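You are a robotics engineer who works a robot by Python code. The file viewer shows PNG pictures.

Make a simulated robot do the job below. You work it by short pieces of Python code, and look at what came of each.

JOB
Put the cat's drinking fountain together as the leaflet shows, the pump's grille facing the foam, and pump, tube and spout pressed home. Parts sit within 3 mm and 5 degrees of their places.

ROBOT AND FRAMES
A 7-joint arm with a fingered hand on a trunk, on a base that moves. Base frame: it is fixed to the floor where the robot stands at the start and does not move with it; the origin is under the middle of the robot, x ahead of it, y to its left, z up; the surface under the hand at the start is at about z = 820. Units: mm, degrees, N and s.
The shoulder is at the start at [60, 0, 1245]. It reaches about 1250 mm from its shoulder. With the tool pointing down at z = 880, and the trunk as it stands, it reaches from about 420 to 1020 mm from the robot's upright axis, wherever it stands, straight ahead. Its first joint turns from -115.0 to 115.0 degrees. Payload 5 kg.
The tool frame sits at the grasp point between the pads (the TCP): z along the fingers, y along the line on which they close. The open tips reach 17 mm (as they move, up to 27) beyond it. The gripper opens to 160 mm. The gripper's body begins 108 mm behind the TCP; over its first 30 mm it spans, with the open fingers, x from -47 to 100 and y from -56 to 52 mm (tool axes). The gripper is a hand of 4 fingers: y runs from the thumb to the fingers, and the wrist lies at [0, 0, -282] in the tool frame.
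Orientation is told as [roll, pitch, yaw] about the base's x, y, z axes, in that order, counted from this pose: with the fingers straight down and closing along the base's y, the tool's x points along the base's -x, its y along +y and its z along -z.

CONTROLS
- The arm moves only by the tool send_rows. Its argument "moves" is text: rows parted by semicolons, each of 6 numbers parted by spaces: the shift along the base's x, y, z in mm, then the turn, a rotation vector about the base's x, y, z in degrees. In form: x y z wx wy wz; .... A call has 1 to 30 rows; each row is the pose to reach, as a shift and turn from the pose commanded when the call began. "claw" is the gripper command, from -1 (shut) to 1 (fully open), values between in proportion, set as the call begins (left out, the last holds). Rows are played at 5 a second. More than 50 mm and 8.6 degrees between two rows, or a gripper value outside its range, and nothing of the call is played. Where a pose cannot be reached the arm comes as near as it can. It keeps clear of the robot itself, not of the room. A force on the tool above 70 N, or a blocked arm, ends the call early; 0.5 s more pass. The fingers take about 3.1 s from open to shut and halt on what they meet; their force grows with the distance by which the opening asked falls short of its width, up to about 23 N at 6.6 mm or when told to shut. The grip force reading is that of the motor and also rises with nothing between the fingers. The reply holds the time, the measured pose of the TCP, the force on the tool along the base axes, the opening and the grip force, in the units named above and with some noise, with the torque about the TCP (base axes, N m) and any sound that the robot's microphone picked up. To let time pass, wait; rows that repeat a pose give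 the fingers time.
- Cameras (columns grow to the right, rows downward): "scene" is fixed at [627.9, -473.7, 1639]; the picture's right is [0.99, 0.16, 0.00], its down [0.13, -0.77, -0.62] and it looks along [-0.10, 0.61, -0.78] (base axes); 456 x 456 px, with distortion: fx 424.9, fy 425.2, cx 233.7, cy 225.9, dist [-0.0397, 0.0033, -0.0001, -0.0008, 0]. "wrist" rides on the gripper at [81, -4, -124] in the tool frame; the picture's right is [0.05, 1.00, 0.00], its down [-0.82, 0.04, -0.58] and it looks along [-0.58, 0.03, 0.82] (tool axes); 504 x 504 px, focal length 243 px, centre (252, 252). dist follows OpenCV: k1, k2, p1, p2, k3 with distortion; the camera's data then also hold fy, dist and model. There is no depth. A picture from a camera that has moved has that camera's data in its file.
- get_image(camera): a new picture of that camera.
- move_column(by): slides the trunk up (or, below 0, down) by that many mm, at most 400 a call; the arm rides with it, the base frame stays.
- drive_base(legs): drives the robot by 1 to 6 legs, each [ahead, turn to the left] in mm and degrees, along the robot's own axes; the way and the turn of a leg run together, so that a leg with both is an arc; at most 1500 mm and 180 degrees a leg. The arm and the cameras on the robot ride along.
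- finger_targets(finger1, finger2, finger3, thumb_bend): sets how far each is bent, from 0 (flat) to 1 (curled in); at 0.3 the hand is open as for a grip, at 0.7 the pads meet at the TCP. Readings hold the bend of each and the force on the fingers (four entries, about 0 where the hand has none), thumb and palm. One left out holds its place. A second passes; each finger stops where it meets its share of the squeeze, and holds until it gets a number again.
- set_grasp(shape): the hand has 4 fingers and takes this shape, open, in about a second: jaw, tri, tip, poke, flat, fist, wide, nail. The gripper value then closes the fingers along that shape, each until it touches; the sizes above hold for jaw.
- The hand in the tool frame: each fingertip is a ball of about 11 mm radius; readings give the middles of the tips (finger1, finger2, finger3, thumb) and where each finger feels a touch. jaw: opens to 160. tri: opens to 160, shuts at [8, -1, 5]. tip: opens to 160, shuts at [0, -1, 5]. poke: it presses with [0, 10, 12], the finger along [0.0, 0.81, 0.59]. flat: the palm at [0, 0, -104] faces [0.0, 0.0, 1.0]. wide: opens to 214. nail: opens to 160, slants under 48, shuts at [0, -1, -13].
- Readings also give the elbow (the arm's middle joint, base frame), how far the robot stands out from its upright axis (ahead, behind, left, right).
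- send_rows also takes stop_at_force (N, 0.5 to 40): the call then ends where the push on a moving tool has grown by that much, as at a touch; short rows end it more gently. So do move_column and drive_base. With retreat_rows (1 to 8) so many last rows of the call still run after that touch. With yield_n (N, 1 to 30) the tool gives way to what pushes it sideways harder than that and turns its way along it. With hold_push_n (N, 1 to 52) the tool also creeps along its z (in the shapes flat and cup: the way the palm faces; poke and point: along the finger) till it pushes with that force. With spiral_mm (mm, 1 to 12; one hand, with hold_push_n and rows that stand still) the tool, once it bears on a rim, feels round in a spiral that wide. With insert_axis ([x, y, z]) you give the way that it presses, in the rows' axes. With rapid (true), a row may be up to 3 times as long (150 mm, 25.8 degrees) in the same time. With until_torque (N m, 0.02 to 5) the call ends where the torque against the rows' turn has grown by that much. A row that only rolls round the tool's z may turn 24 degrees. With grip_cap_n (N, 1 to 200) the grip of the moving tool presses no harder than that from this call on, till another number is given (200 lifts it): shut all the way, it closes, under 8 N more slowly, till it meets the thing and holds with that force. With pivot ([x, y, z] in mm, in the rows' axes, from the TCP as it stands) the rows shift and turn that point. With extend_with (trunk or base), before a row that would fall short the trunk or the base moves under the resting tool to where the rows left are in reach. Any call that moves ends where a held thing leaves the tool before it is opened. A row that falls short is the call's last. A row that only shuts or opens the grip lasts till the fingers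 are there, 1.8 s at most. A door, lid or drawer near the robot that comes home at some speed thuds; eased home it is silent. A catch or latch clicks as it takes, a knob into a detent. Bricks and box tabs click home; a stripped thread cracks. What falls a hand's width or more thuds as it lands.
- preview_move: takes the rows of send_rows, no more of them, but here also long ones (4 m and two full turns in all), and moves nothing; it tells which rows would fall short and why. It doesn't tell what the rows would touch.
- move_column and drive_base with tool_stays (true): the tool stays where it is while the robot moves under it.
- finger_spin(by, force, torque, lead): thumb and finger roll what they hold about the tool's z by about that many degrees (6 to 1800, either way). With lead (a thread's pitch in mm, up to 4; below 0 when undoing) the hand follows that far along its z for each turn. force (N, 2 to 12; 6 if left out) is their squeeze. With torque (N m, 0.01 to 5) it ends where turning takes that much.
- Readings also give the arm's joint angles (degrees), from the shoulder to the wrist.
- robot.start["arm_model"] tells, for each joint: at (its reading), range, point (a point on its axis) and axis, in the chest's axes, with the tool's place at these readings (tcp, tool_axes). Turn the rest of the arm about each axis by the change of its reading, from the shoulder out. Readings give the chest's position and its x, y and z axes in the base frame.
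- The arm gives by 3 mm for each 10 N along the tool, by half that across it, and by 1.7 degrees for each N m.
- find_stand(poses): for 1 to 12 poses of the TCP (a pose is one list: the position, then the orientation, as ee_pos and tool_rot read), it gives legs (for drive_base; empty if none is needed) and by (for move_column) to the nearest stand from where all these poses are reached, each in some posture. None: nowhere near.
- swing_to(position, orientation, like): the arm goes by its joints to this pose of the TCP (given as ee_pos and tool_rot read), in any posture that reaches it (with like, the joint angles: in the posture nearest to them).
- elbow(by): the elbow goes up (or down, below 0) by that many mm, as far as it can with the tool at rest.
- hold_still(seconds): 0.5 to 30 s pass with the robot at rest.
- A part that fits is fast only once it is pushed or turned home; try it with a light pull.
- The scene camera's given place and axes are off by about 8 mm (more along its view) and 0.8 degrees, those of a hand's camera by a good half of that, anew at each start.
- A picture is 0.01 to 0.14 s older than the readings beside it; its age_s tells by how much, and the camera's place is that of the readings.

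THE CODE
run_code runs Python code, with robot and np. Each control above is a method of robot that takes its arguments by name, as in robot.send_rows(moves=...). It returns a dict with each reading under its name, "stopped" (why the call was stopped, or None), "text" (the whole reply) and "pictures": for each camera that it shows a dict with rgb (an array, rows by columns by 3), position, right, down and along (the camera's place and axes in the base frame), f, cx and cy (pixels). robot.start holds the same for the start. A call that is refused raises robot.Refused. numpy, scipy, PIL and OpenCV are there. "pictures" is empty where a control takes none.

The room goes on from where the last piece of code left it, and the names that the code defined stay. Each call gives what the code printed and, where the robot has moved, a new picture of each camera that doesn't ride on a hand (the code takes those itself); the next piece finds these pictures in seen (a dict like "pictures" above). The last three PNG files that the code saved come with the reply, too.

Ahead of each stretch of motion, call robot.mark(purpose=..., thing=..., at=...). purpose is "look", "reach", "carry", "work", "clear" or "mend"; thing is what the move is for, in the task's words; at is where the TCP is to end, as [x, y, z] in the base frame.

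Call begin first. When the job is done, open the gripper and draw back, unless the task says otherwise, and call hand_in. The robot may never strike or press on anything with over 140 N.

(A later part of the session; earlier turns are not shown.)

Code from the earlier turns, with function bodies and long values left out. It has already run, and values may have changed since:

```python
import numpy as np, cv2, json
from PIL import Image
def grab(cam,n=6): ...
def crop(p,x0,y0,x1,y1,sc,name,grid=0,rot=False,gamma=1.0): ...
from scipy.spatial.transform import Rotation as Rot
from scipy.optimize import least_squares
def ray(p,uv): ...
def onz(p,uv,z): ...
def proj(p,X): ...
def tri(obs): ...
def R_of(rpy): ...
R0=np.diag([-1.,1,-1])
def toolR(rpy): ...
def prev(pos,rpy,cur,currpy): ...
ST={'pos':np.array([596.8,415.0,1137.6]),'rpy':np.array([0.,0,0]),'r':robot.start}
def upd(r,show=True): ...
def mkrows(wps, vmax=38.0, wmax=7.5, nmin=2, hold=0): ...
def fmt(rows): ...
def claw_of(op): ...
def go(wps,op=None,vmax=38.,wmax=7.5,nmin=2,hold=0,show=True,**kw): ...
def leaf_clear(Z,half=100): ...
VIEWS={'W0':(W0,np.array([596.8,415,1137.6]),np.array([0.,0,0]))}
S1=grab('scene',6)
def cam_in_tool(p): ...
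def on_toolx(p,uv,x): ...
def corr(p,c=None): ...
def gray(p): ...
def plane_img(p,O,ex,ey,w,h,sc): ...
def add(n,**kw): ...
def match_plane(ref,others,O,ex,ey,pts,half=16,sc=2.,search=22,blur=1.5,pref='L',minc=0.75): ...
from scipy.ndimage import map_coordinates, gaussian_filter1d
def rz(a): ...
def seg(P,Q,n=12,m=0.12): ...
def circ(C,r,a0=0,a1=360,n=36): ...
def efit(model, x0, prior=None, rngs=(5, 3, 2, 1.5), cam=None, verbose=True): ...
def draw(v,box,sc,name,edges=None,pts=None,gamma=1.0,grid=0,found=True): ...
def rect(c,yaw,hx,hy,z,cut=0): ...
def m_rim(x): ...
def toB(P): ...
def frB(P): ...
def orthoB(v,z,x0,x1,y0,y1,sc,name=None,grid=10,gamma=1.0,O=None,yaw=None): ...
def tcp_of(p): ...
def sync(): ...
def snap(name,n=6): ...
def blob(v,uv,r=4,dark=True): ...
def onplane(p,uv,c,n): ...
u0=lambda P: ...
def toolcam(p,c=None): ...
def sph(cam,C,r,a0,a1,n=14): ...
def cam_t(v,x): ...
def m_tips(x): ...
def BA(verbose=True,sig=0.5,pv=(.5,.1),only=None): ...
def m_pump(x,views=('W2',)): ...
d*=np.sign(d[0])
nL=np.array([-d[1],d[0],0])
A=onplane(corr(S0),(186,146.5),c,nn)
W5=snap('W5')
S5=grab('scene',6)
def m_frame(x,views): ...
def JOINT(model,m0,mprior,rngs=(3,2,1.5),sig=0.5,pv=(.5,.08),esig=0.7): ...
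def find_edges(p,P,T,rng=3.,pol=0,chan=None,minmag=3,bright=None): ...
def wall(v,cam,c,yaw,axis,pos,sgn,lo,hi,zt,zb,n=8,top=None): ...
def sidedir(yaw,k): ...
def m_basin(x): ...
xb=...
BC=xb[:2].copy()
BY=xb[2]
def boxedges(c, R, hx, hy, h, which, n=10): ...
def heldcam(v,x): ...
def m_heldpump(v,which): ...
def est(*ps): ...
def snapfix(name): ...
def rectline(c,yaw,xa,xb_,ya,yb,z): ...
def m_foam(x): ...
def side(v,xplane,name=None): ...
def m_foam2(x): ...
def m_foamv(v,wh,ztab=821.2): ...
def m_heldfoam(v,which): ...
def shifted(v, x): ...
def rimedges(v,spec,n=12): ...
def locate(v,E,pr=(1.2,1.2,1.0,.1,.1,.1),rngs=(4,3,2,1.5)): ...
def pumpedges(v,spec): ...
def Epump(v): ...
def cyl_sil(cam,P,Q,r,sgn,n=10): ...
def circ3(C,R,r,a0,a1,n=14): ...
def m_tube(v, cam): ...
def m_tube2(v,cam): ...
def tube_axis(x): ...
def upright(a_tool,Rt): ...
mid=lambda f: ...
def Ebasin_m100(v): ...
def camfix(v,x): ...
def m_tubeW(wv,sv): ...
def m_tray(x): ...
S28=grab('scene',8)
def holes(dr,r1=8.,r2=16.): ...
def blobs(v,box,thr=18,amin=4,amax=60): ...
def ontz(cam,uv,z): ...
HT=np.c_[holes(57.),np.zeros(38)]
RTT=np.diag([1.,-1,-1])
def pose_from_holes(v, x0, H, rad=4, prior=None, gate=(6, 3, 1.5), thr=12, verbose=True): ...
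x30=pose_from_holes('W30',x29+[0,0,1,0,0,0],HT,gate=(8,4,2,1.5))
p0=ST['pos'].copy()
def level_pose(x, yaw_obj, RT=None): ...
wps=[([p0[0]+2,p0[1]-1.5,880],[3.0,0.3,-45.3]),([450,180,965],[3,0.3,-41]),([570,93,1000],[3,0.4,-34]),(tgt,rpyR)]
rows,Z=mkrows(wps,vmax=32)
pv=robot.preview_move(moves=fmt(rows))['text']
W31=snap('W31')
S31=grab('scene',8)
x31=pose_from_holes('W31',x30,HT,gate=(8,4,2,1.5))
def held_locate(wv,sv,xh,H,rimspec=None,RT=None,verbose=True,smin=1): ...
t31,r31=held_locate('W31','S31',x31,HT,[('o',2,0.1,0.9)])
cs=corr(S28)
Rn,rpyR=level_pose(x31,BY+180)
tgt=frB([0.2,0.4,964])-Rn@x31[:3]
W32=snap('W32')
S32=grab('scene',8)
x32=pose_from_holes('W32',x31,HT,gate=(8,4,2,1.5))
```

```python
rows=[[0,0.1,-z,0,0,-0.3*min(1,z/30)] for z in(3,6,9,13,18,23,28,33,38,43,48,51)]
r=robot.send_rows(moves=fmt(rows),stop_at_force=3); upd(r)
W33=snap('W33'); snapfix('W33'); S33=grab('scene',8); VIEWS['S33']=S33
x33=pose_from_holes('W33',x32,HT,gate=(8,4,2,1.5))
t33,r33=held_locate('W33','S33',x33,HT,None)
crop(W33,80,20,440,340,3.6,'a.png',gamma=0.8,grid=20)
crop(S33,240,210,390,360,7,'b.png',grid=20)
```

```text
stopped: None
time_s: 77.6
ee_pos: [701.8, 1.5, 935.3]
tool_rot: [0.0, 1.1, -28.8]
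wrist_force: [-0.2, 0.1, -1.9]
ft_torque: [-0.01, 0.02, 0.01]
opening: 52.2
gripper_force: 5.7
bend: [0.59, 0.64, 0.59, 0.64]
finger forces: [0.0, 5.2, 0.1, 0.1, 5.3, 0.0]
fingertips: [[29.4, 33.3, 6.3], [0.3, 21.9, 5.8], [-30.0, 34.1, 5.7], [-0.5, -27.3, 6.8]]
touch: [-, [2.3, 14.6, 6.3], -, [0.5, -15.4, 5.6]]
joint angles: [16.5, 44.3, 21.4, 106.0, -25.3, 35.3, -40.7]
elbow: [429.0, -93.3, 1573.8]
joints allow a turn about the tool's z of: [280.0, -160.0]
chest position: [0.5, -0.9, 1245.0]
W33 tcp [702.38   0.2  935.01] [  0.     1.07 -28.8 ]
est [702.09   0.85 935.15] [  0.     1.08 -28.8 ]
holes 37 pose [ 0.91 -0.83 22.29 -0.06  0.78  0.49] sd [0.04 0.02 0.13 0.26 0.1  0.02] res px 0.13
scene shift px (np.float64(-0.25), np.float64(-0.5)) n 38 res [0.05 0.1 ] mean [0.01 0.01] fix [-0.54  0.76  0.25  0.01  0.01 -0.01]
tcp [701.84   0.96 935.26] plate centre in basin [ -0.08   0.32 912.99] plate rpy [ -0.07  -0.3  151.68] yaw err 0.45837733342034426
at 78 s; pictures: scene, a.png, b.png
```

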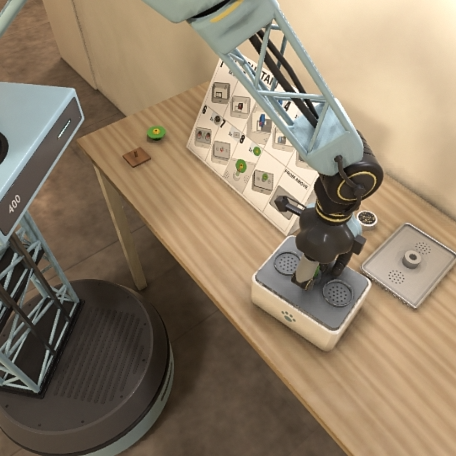

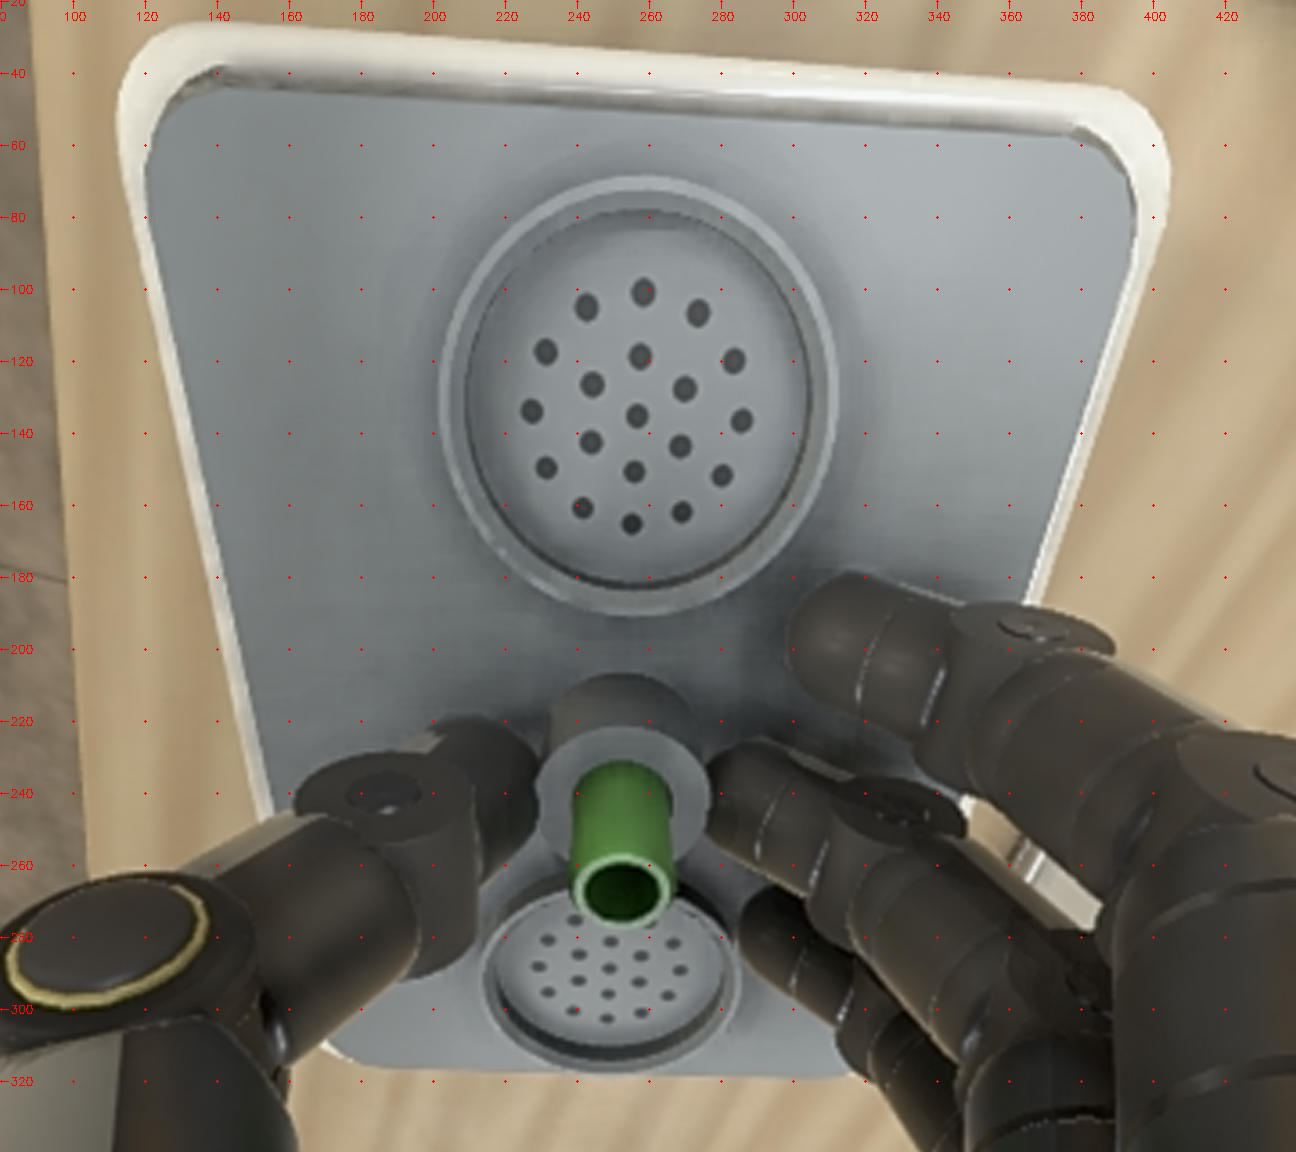

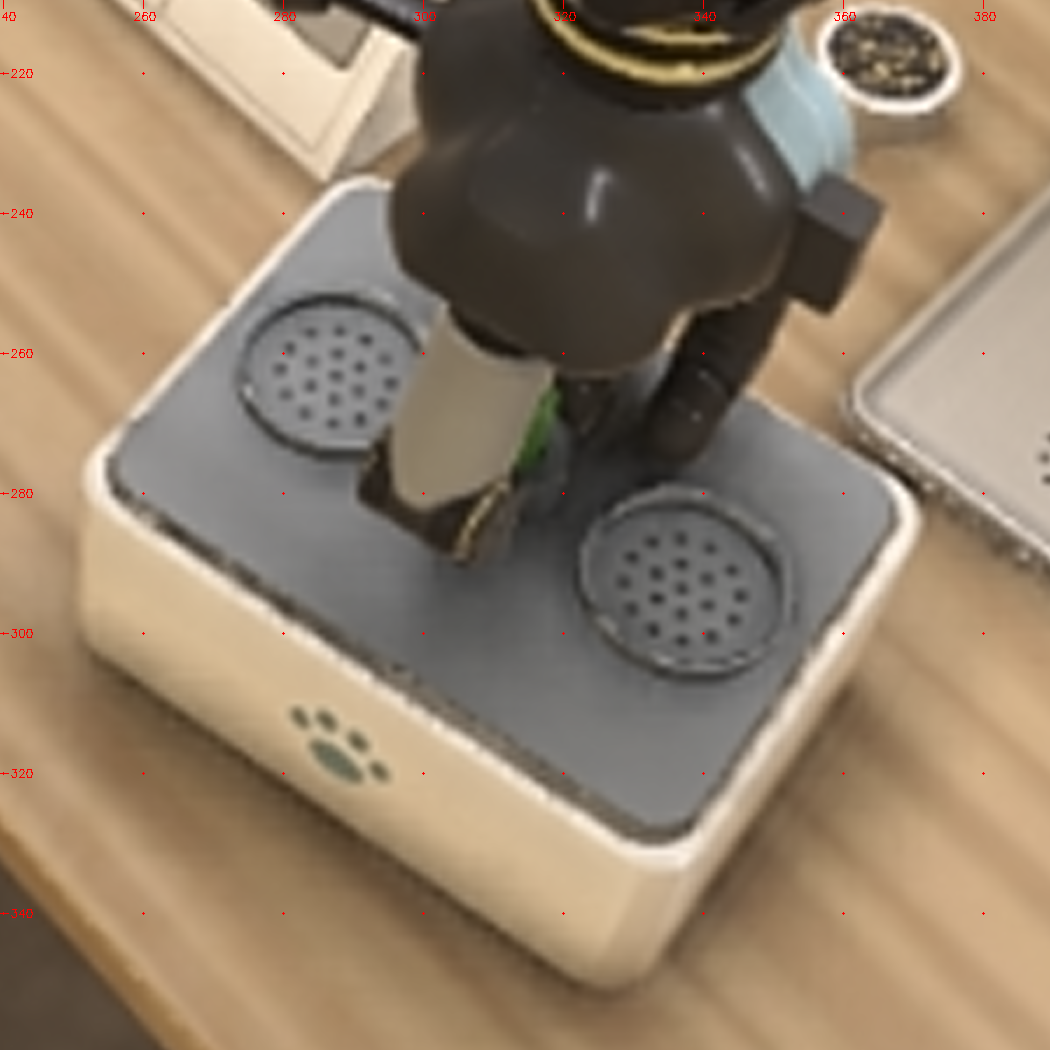

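```python
ta,ra=locate('W33',rimedges('W33',[('o',2,0,1),('o',3,0,0.45),('o',1,0.7,1)]),pr=(1.5,1.5,1,.1,.1,.4))
draw('W33',(80,20,440,340),3,'a.png')
Rt=toolR(ra); cen=ta+Rt@x33[:3]; eul=Rot.from_matrix(Rt@RTT@Rot.from_rotvec(x33[3:],degrees=True).as_matrix()).as_euler('xyz',degrees=True)
print('plate',toB(cen),eul,'yaw err',(eul[2]-BY+90)%180-90)
def m_plate(x):
    Ro=RTT@Rot.from_rotvec(x33[3:],degrees=True).as_matrix()@rz(x[2]); c=x33[:3]+Ro@np.r_[x[:2],0]
    rr=rect([0,0],0,x[3],x[4],0,14); E=[]
    for k,a,b in[(0,0,1),(2,0.2,0.85),(1,0,0.4),(3,0.7,1)]:
        P,Q=rr[k]; E.append(('W32',seg(c+Ro@(P+(Q-P)*a),c+Ro@(P+(Q-P)*b),12,0.03),{'chan':(-1,0,1),'minmag':1}))
    return E
xpl=efit(m_plate,[0,0,0,94,68.8],cam=heldcam,rngs=(4,3,2))
```

```text
fit [-0.53  0.3  -0.16  0.01  0.02  0.09] 
 sd [0.11 0.15 0.16 0.1  0.1  0.08] medres px 0.09 n 42
tcp [701.85   0.51 934.85] [  0.     1.09 -28.72] in basin [  1.48   0.75 934.85]
plate [  0.15  -0.08 912.58] [ -0.07  -0.31 151.78] yaw err 0.5560394394079253
fit [ 0.28 -0.16  0.06 92.79 68.1 ] 
 sd [0.12 0.1  0.09 0.12 0.06] medres px 0.09 n 48
at 78 s; pictures: a.png
```

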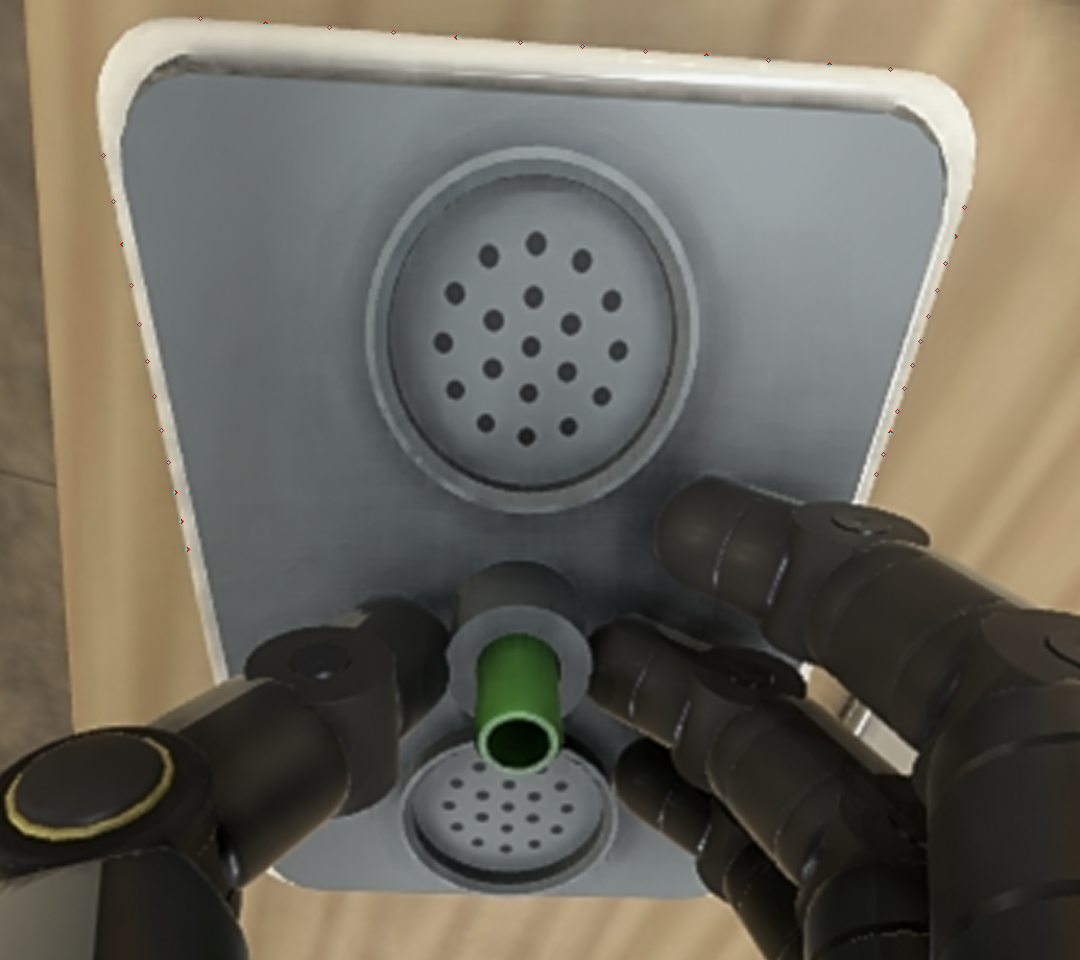

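```python
rows=[[0,0,-z,0,0,-0.5*min(1,z/4)] for z in(2,4,7,11,16,21,26,29,31.5,34,36,38)]
r=robot.send_rows(moves=fmt(rows),stop_at_force=3); upd(r)
W34=snap('W34'); snapfix('W34'); S34=grab('scene',8); VIEWS['S34']=S34
x34=pose_from_holes('W34',x33,HT,gate=(8,4,2,1.5))
ta,ra=locate('W34',rimedges('W34',[('o',2,0,1),('o',3,0,0.45),('o',1,0.7,1)]),pr=(1.5,1.5,1,.1,.1,.4))
def plate_report(v,x):
    ta=VIEWS[v]['tcp']+VIEWS[v]['fix'][:3]; Rt=Rot.from_rotvec(VIEWS[v]['fix'][3:],degrees=True).as_matrix()@toolR(VIEWS[v]['rpy'])
    cen=ta+Rt@x[:3]; eul=Rot.from_matrix(Rt@RTT@Rot.from_rotvec(x[3:],degrees=True).as_matrix()).as_euler('xyz',degrees=True)
    print('plate',toB(cen),eul,'yaw err',(eul[2]-BY+90)%180-90)
plate_report('W34',x34)
crop(W34,0,0,504,504,2,'a.png',gamma=0.8)
cs=corr(S28)
crop(S28,340,160,456,315,8,'b.png',grid=10)
```

```text
stopped: stopped in row 12: the force on the tool changed by as much as was asked; the commanded pose now lies on the row's line, as far along as the tool got
time_s: 80.8
ee_pos: [701.8, 1.9, 899.6]
tool_rot: [-0.2, 1.0, -29.2]
wrist_force: [-0.8, 0.8, -0.5]
ft_torque: [-0.04, -0.02, -0.01]
opening: 52.5
gripper_force: 6.4
bend: [0.59, 0.65, 0.59, 0.64]
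finger forces: [0.0, 5.5, 0.0, 0.1, 5.8, 0.1]
fingertips: [[29.4, 33.3, 6.3], [0.3, 21.9, 5.8], [-30.0, 34.1, 5.7], [-0.5, -27.3, 6.8]]
touch: [-, [2.3, 14.4, 6.0], -, [1.2, -15.6, 6.2]]
joint angles: [15.0, 47.3, 19.5, 105.6, -26.3, 32.6, -39.3]
elbow: [445.8, -88.2, 1551.9]
joints allow a turn about the tool's z of: [280.0, -160.0]
chest position: [0.5, -0.9, 1244.9]
stopped in row 12: the force on the tool changed by as much as was asked; the commanded pose now lies on the row's line, as far along as the tool got
W34 tcp [702.89   0.89 900.33] [ -0.05   0.98 -29.3 ]
est [702.35   1.4  899.96] [ -0.12   0.99 -29.25]
holes 24 pose [ 0.91 -1.09 22.08 -0.06  1.24  0.6 ] sd [0.04 0.05 0.13 0.31 0.11 0.05] res px 0.24
fit [-0.6   0.31  0.28  0.01  0.04  0.03] 
 sd [0.07 0.11 0.13 0.1  0.1  0.06] medres px 0.09 n 42
tcp [702.29   1.2  900.61] [ -0.06   1.02 -29.28] in basin [  1.53   1.57 900.61]
plate [  0.22   0.47 878.55] [ -0.01   0.22 151.32] yaw err 0.10370095556123715
at 81 s; pictures: scene, a.png, b.png
```

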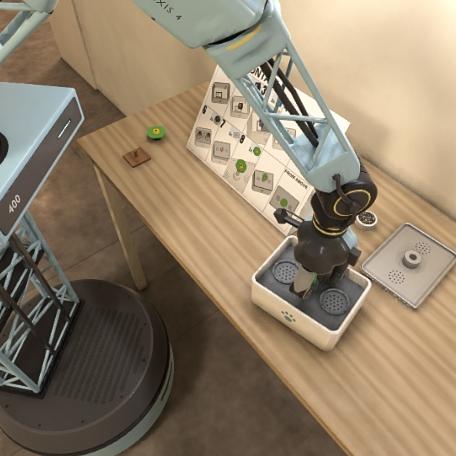

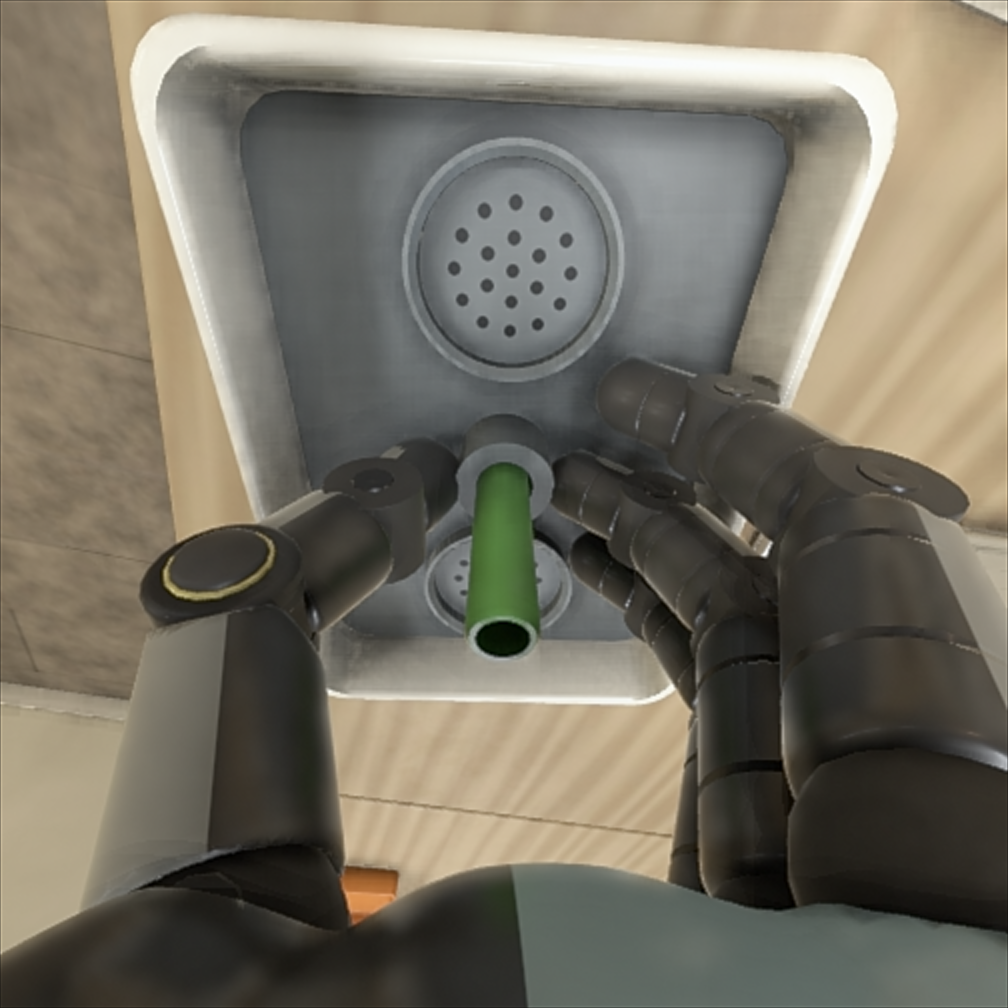

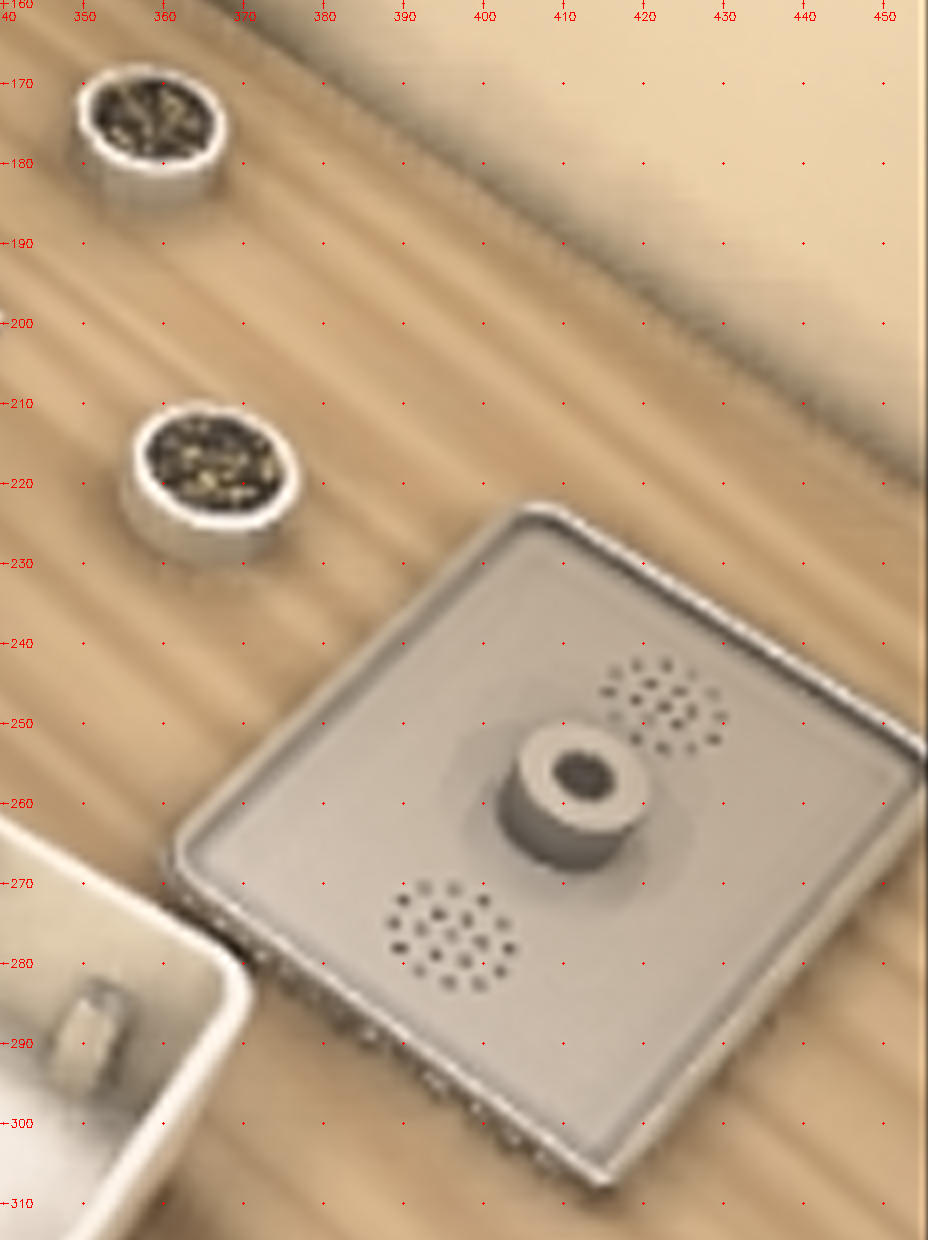

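```python
cs=corr(S28); c31=shifted('W31',W31['fix'])
def m_filt(views,sv='S28'):
    def m(x):
        c=x[:2]; zt,ro,ri,zb=x[2:6]; E=[]
        for v in views:
            cw=VIEWS[v]['position']; az=np.degrees(np.arctan2(cw[1]-c[1],cw[0]-c[0]))
            P,T=circ(np.r_[c,zt],ri,n=20); E.append((v,(P,T),{'bright':(P-np.r_[c,zt])/ri}))
            P,T=circ(np.r_[c,zt],ro,az+100,az+260,n=12); E.append((v,(P,T),{'bright':-(P-np.r_[c,zt])/ro}))
            E.append((v,circ(np.r_[c,zb],ro,az-50,az+50,n=8),{'chan':(-1,0,1),'minmag':1}))
        return E
    return m
xB=efit(m_filt(['S28','W31','W2','W1']),[832,244,842,23.5,19.5,821.2],prior=[9,9,5,2,2,1.5],cam=camfix,rngs=(4,3,2,1.5))
draw('W31',(430,135,504,210),10,'a.png')
xA=efit(m_filt(['S28','W0']),[815,394,xB[2],xB[3],xB[4],821.2],prior=[9,9,1,.3,.3,1],cam=camfix,rngs=(4,3,2,1.5))
nd=lambda P:(np.array(P)[:2]-A[:2])@nL[:2]
print('normal dist A,B',nd(xA),nd(xB),'along',(xA[:2]-A[:2])@d[:2],(xB[:2]-A[:2])@d[:2])
for v,uvs in[('S28',[(372,162),(410,189),(450,217)]),('W0',[(170,341),(300,226),(450,128)]),('W2',[(20,399),(185,399)]),('W1',[(20,366),(200,361)])]:
    print(v,[round(nd(onz(camfix(v,None),uv,821.2)),1) for uv in uvs])
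print('leaflet base back corner',onz(cs,(339.5,199.5),823),nd(onz(cs,(339.5,199.5),823)))
# rings
def m_ring(x):
    c=x34[:3]; Ro=RTT@Rot.from_rotvec(x34[3:],degrees=True).as_matrix(); C=c+Ro@np.array([57,0,0.])
    return [('W34',circ3(C+Ro[:,2]*x[0],Ro,x[1],-100,100,16)),('W34',circ3(C+Ro[:,2]*x[0],Ro,x[2],-180,170,24)),('W34',circ3(C+Ro[:,2]*x[3],Ro,x[4],-180,170,24))]
xg=efit(m_ring,[8,29.3,27.3,4,25.3],cam=heldcam,rngs=(2,1.5,1.2))
draw('W34',(190,55,325,200),7,'b.png',gamma=0.8)
o=[crop(VIEWS[v],*b,6,None,grid=10,gamma=0.6) for v,b in[('S5',(280,150,380,260)),('S33',(290,190,390,300))]]
Image.fromarray(np.hstack(o)).save('c.png')
```

```text
fit [832.06 244.45 839.98  24.69  20.44 819.88] 
 sd [0.33 0.28 0.36 0.19 0.13 0.48] medres px 0.36 n 166
fit [813.98 394.58 839.9   25.01  20.16 820.23] 
 sd [0.31 0.27 0.43 0.28 0.2  0.69] medres px 0.12 n 86
normal dist A,B 284.7516071697035 184.415502622697 along 393.3458185127247 506.47507146158387
S28 [np.float64(371.0), np.float64(367.4), np.float64(365.6)]
W0 [np.float64(369.7), np.float64(341.9), np.float64(374.9)]
W2 [np.float64(361.3), np.float64(372.2)]
W1 [np.float64(369.6), np.float64(376.6)]
leaflet base back corner [768.12 310.08 823.  ] 191.09941202388708
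fit [ 7.31 28.99 27.52  4.16 25.73] 
 sd [0.46 0.08 0.09 0.5  0.09] medres px 0.06 n 62
at 81 s; pictures: a.png, b.png, c.png
```

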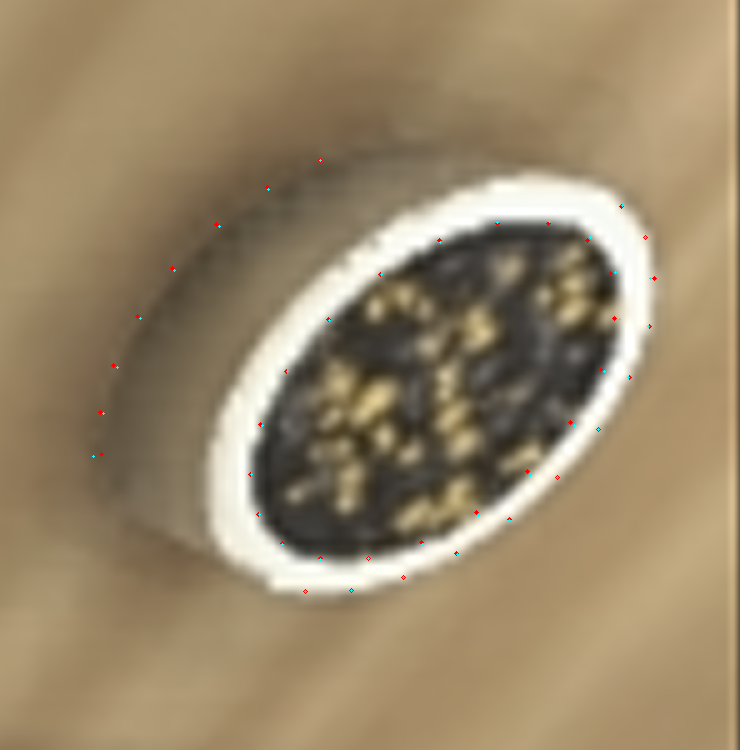

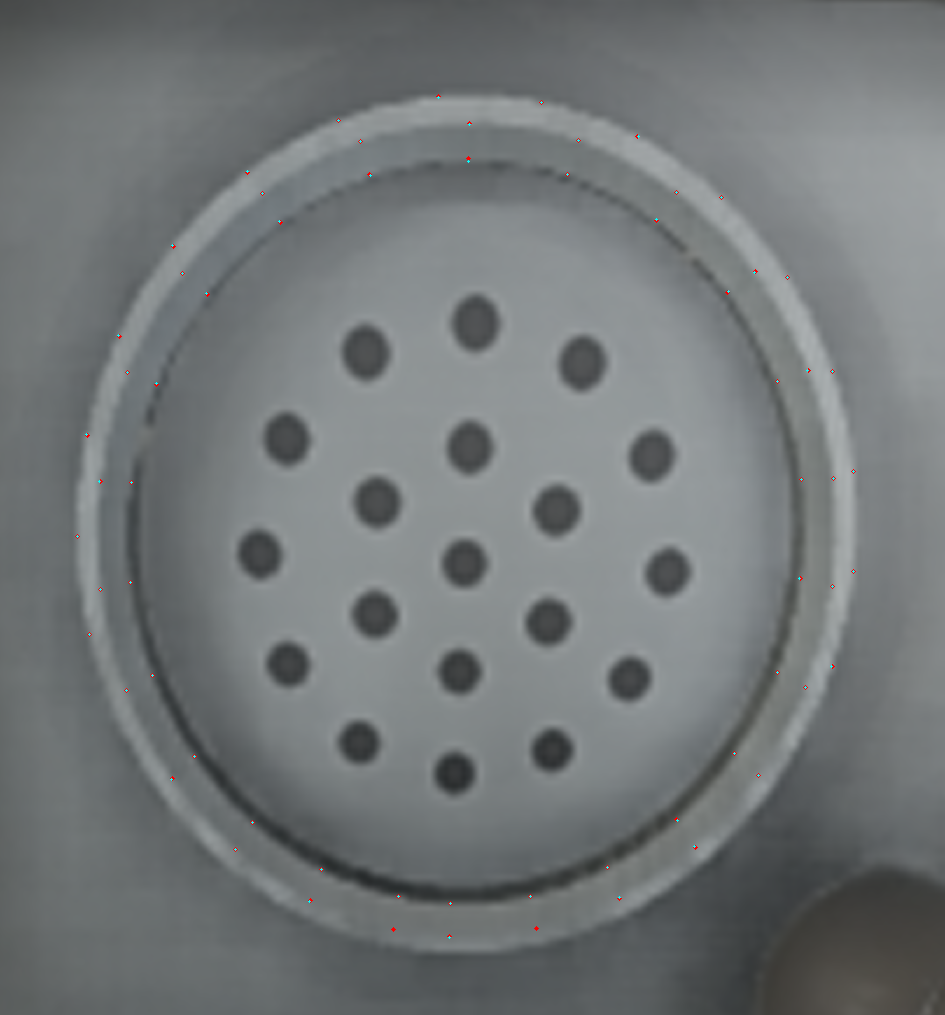

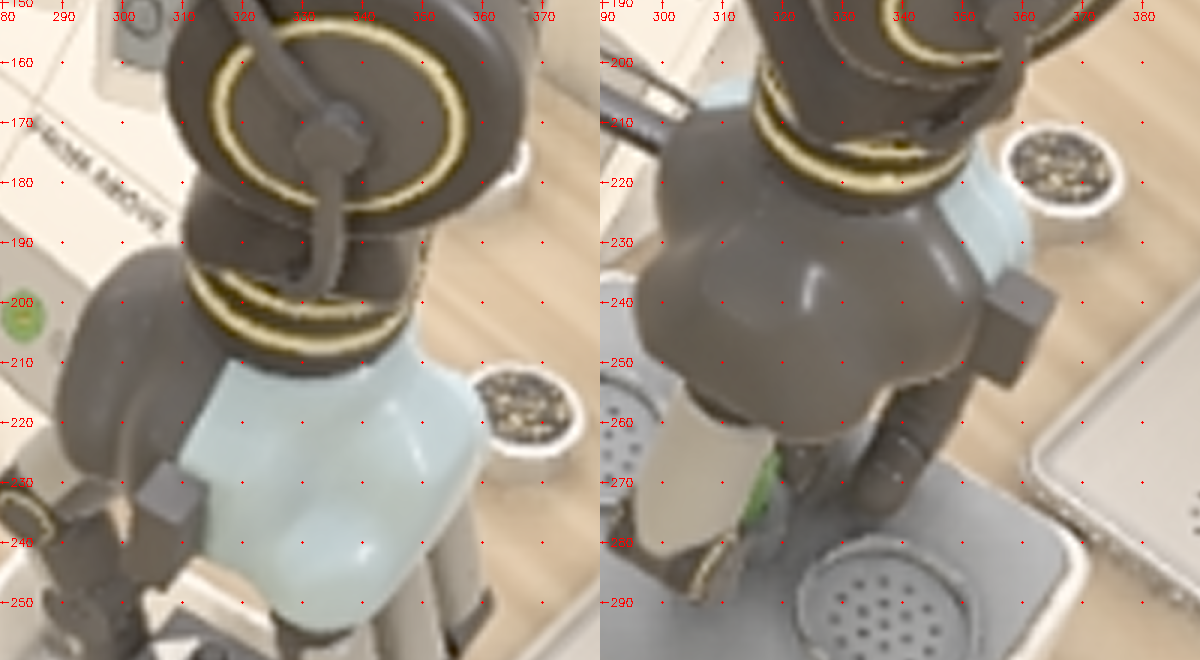

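```python
def scene_in_tool(sv,wv):
    p=corr(VIEWS[sv]); W=VIEWS[wv]; t=W['tcp']; R=toolR(W['rpy']); o=dict(p); o['position']=R.T@(p['position']-t)
    for k in('right','down','along'): o[k]=R.T@p[k]
    return o
print('box top centre',tri([(scene_in_tool('S5','W5'),(308,231.5)),(scene_in_tool('S33','W33'),(359.3,239.5))]))
c=corr(S5); wr=W5['tcp']+[0,0,282]; print('wrist centre px',proj(c,wr),'mm/px',np.linalg.norm(wr-c['position'])/425)
hub=ray(c,(334.5,172))[0]; t_=(wr[2]-c['position'][2])/hub[2]; print('hub',c['position']+hub*t_-wr)
for uv in[(307.5,166),(367.5,168)]:
    v=ray(c,uv)[0]; print('disc edge',c['position']+v*(wr[2]-c['position'][2])/v[2]-wr)
crop(S1,220,20,340,150,8,'a.png',grid=10,gamma=0.6)
crop(S28,120,20,240,200,6,'b.png',grid=10,gamma=0.6)
```

```text
box top centre (array([ -56.15,   -0.5 , -154.32]), [array([ 0.1, -0. ]), array([0. , 0.1])])
wrist centre px [341.73 148.43] mm/px 1.444773688538955
hub [ -9.14 -49.15   0.  ]
disc edge [-44.86 -43.53   0.  ]
disc edge [ 34.14 -34.09   0.  ]
at 81 s; pictures: a.png, b.png
```

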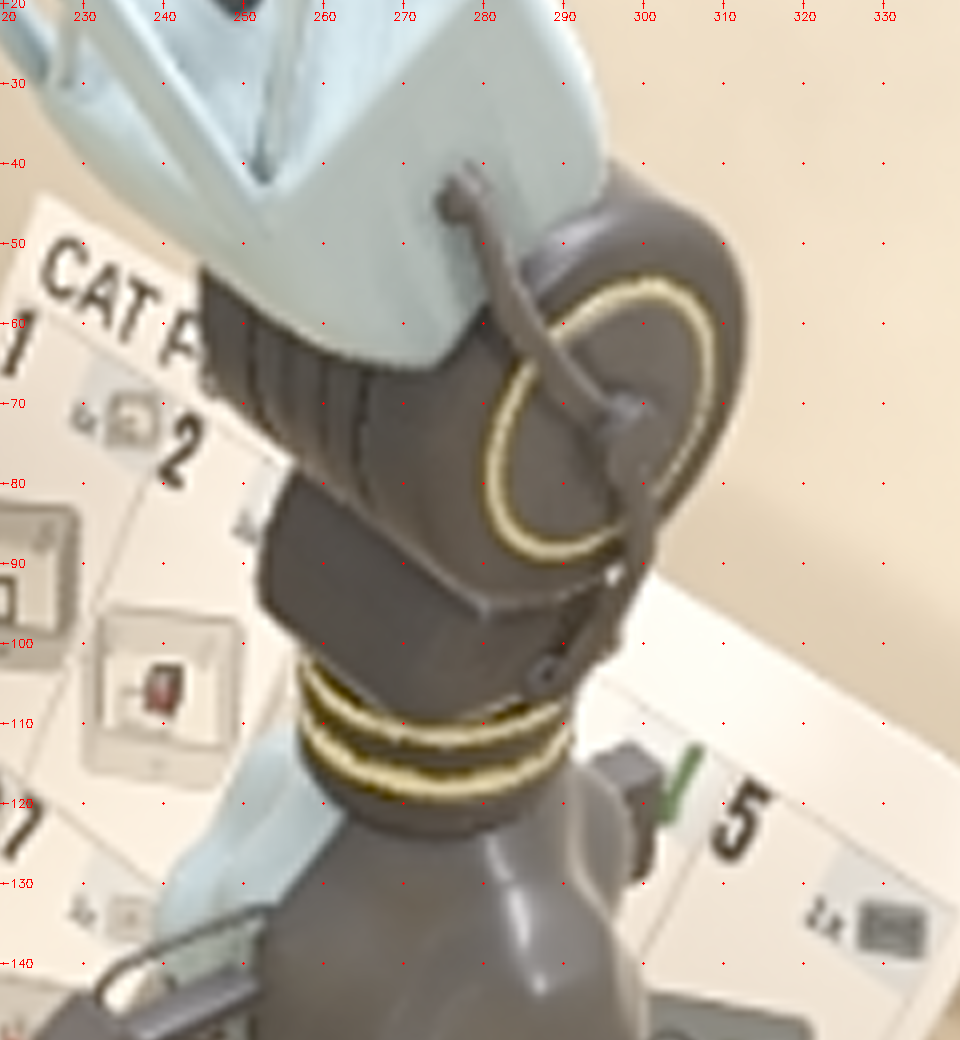

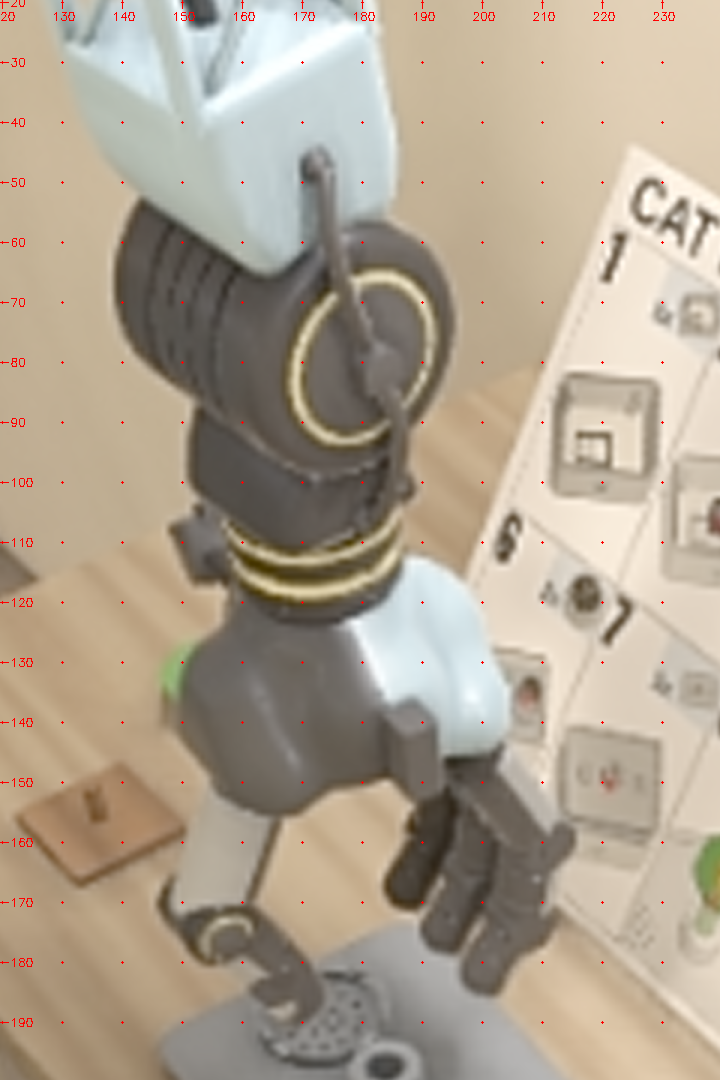

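```python
def hand_pts(tipy=42):
    P=[]
    k=tipy+27
    for x in(-41,0,41):
        P+=[[x,tipy+11,18],[x,tipy+23,-15],[x,k+10,-53],[x,55,-108],[x,52,-165]]
    for x in(-14,14): P+=[[x,-tipy-14,20],[x,-tipy-24,-18],[x,-k-10,-55],[x,-57,-108]]
    for x in(-47,47): P+=[[x,-50,-110],[x,-50,-165]]
    P+=[[x,y,z] for x in(70,100) for y in(-18,12) for z in(-108,-145)]+[[-64,y,z] for y in(-9,9) for z in(-125,-155)]
    for a in np.radians(np.arange(0,360,20)):
        P+=[[36*np.cos(a),36*np.sin(a),-205],[48*np.cos(a),48*np.sin(a),-240],[60*np.cos(a),60*np.sin(a),-265],[60*np.cos(a),60*np.sin(a),-300]]
    return np.array(P,float)
def clear2(Z,tipy=42,extra=None):
    HP=hand_pts(tipy)
    if extra is not None: HP=np.vstack([HP,extra])
    out=[]
    for z in Z:
        pts=HP@toolR(z[3:]).T+z[:3]
        a=(pts-A)@d; h=pts[:,2]-824; m=(pts-A)@nL
        u=np.clip(m*0.5+h*0.866,0,302); aa=np.clip(a,-3,417)
        out.append([np.sqrt((a-aa)**2+(m-0.5*u)**2+(h-0.866*u)**2).min(),366-m.max()])
    return np.array(out)
def check(wps,tipy=42,extra=None,lim=12,show=False,**kw):
    rows,Z=mkrows(wps,**kw); C=clear2(Z,tipy,extra)
    if show: print(np.c_[Z,C].round(0))
    pv=robot.preview_move(moves=fmt(rows))['text']; print(len(rows),'rows; clearance leaflet, wall',C.min(0),pv.split('\n')[0])
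    assert 'every row is in reach' in pv and C.min()>lim and len(rows)<=29
ST['pos']=W34['tcp']+W34['fix'][:3]; ST['rpy']=np.array([-0.06,1.0,-29.3]); ST['yaw']=-29.3
p0=ST['pos'].copy()
wps=[([p0[0],p0[1],960],[0,0.5,-29.3]),([p0[0]+16,p0[1]+14,990],-26),([800,140,965],-3),([xB[0],xB[1],900],10)]
check(wps,show=True)
robot.mark(purpose='clear',thing='filter tray',at=[float(p0[0]),float(p0[1]),985])
r=robot.send_rows(moves='0 0 0.5 0 0 0; 0 0 1 0 0 0',claw=claw_of(58)); upd(r)
assert max(r['finger forces'])<1.0
ST['pos']=p0+[0,0,1]
robot.mark(purpose='reach',thing='first filter',at=[float(xB[0]),float(xB[1]),842])
go(wps,hold=1)
W35=snap('W35'); snapfix('W35'); S35=grab('scene',8); VIEWS['S35']=S35
draw('W35',(0,0,504,504),2,'a.png',edges=[circ(np.r_[xB[:2],840.5],24.3)[0]])
```

```text
[[702.   1. 914.  -0.   1. -29. 125. 364.]
 [702.   1. 941.  -0.   1. -29. 133. 364.]
 [707.   5. 977.   0.   0. -28. 142. 357.]
 [729.  28. 989.   0.   0. -23. 129. 324.]
 [752.  57. 985.   0.   0. -17. 107. 286.]
 [772.  87. 979.   0.   0. -12.  83. 250.]
 [790. 119. 971.   0.   0.  -6.  63. 215.]
 [805. 152. 961.   0.   0.  -1.  52. 182.]
 [816. 183. 945.   0.   0.   3.  51. 153.]
 [825. 213. 925.   0.   0.   7.  40. 126.]
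 [830. 234. 908.   0.   0.   9.  22. 108.]
 [832. 244. 900.   0.   0.  10.  19. 100.]]
12 rows; clearance leaflet, wall [ 18.99 100.36] every row is in reach
stopped: None
time_s: 82.7
ee_pos: [701.6, 0.1, 902.0]
tool_rot: [0.2, 1.0, -29.9]
wrist_force: [-2.5, -3.7, 2.8]
ft_torque: [0.18, -0.13, -0.03]
opening: 62.8
gripper_force: 0.1
bend: [0.52, 0.55, 0.52, 0.56]
finger forces: [1.8, 0.1, 3.3, 0.0, 0.1, 0.0]
fingertips: [[29.8, 46.7, 7.2], [-0.7, 40.3, 6.5], [-30.6, 46.3, 7.3], [0.0, -42.3, 3.8]]
touch: [[30.5, 67.8, -4.7], -, [-30.2, 69.2, -5.7], -]
joint angles: [15.3, 47.1, 19.6, 105.8, -26.1, 32.3, -39.1]
elbow: [441.3, -90.7, 1554.4]
joints allow a turn about the tool's z of: [280.0, -160.0]
chest position: [-0.5, -1.0, 1245.6]
Traceback (most recent call last):
  File "code68", line 34, in <module>
    assert max(r['finger forces'])<1.0
           ^^^^^^^^^^^^^^^^^^^^^^^^^^^
AssertionError
at 83 s; pictures: scene
```

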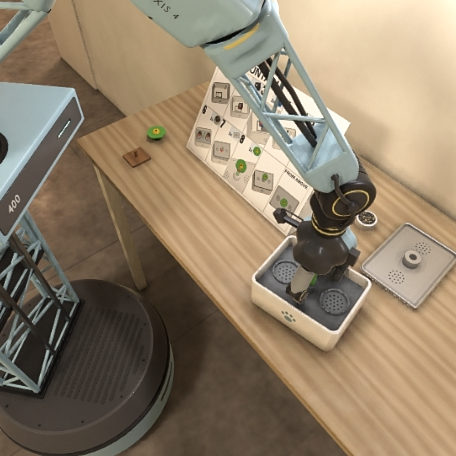

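```python
ST['pos']=np.array([701.9,0.6,901.8]); ST['rpy']=np.array([0.0,1.0,-29.5]); ST['yaw']=-29.5
robot.mark(purpose='reach',thing='first filter',at=[float(xB[0]),float(xB[1]),842])
go(wps,hold=1)
W35=snap('W35'); snapfix('W35'); S35=grab('scene',8); VIEWS['S35']=S35
draw('W35',(0,0,504,504),2,'a.png',edges=[circ(np.r_[xB[:2],840.5],24.3)[0]])
xr2=efit(lambda x:[(('S35',)+e[1:]) for e in m_rim(np.r_[x,xb[12:16]]) if e[0]=='S0'],np.r_[BC,BY],cam=camfix,rngs=(2,1.5))
xr0=efit(lambda x:[e for e in m_rim(np.r_[x,xb[12:16]]) if e[0]=='S0'],np.r_[BC,BY],cam=camfix,rngs=(2,1.5))
draw('S35',(240,210,390,360),7,'b.png',edges=[circ(frB([s*57,0,886]),29)[0] for s in(-1,1)])
```

```text
stopped: None
time_s: 85.5
ee_pos: [832.5, 243.5, 898.2]
tool_rot: [-0.3, 0.0, 9.8]
wrist_force: [-0.4, 0.4, -0.6]
ft_torque: [-0.01, 0.01, 0.02]
opening: 57.7
gripper_force: 0.0
bend: [0.55, 0.55, 0.55, 0.55]
finger forces: [0.0, 0.1, 0.1, 0.0, 0.0, 0.0]
fingertips: [[30.2, 40.1, 7.7], [-0.7, 40.3, 6.5], [-30.1, 39.3, 6.4], [0.0, -42.3, 3.8]]
joint angles: [-1.5, 62.1, 28.2, 75.2, -33.0, 50.8, -61.7]
elbow: [517.9, 31.4, 1446.9]
joints allow a turn about the tool's z of: [280.0, -120.0]
chest position: [-0.3, -0.7, 1245.6]
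W35 tcp [832.31 244.86 898.57] [-0.38 -0.06  9.63]
est [832.41 244.18 898.38] [-0.34 -0.03  9.71]
fit [700.07   0.81 -28.86] 
 sd [0.14 0.17 0.15] medres px 0.09 n 125
fit [700.18   0.74 -28.8 ] 
 sd [0.13 0.15 0.14] medres px 0.11 n 131
at 86 s; pictures: scene, a.png, b.png
```

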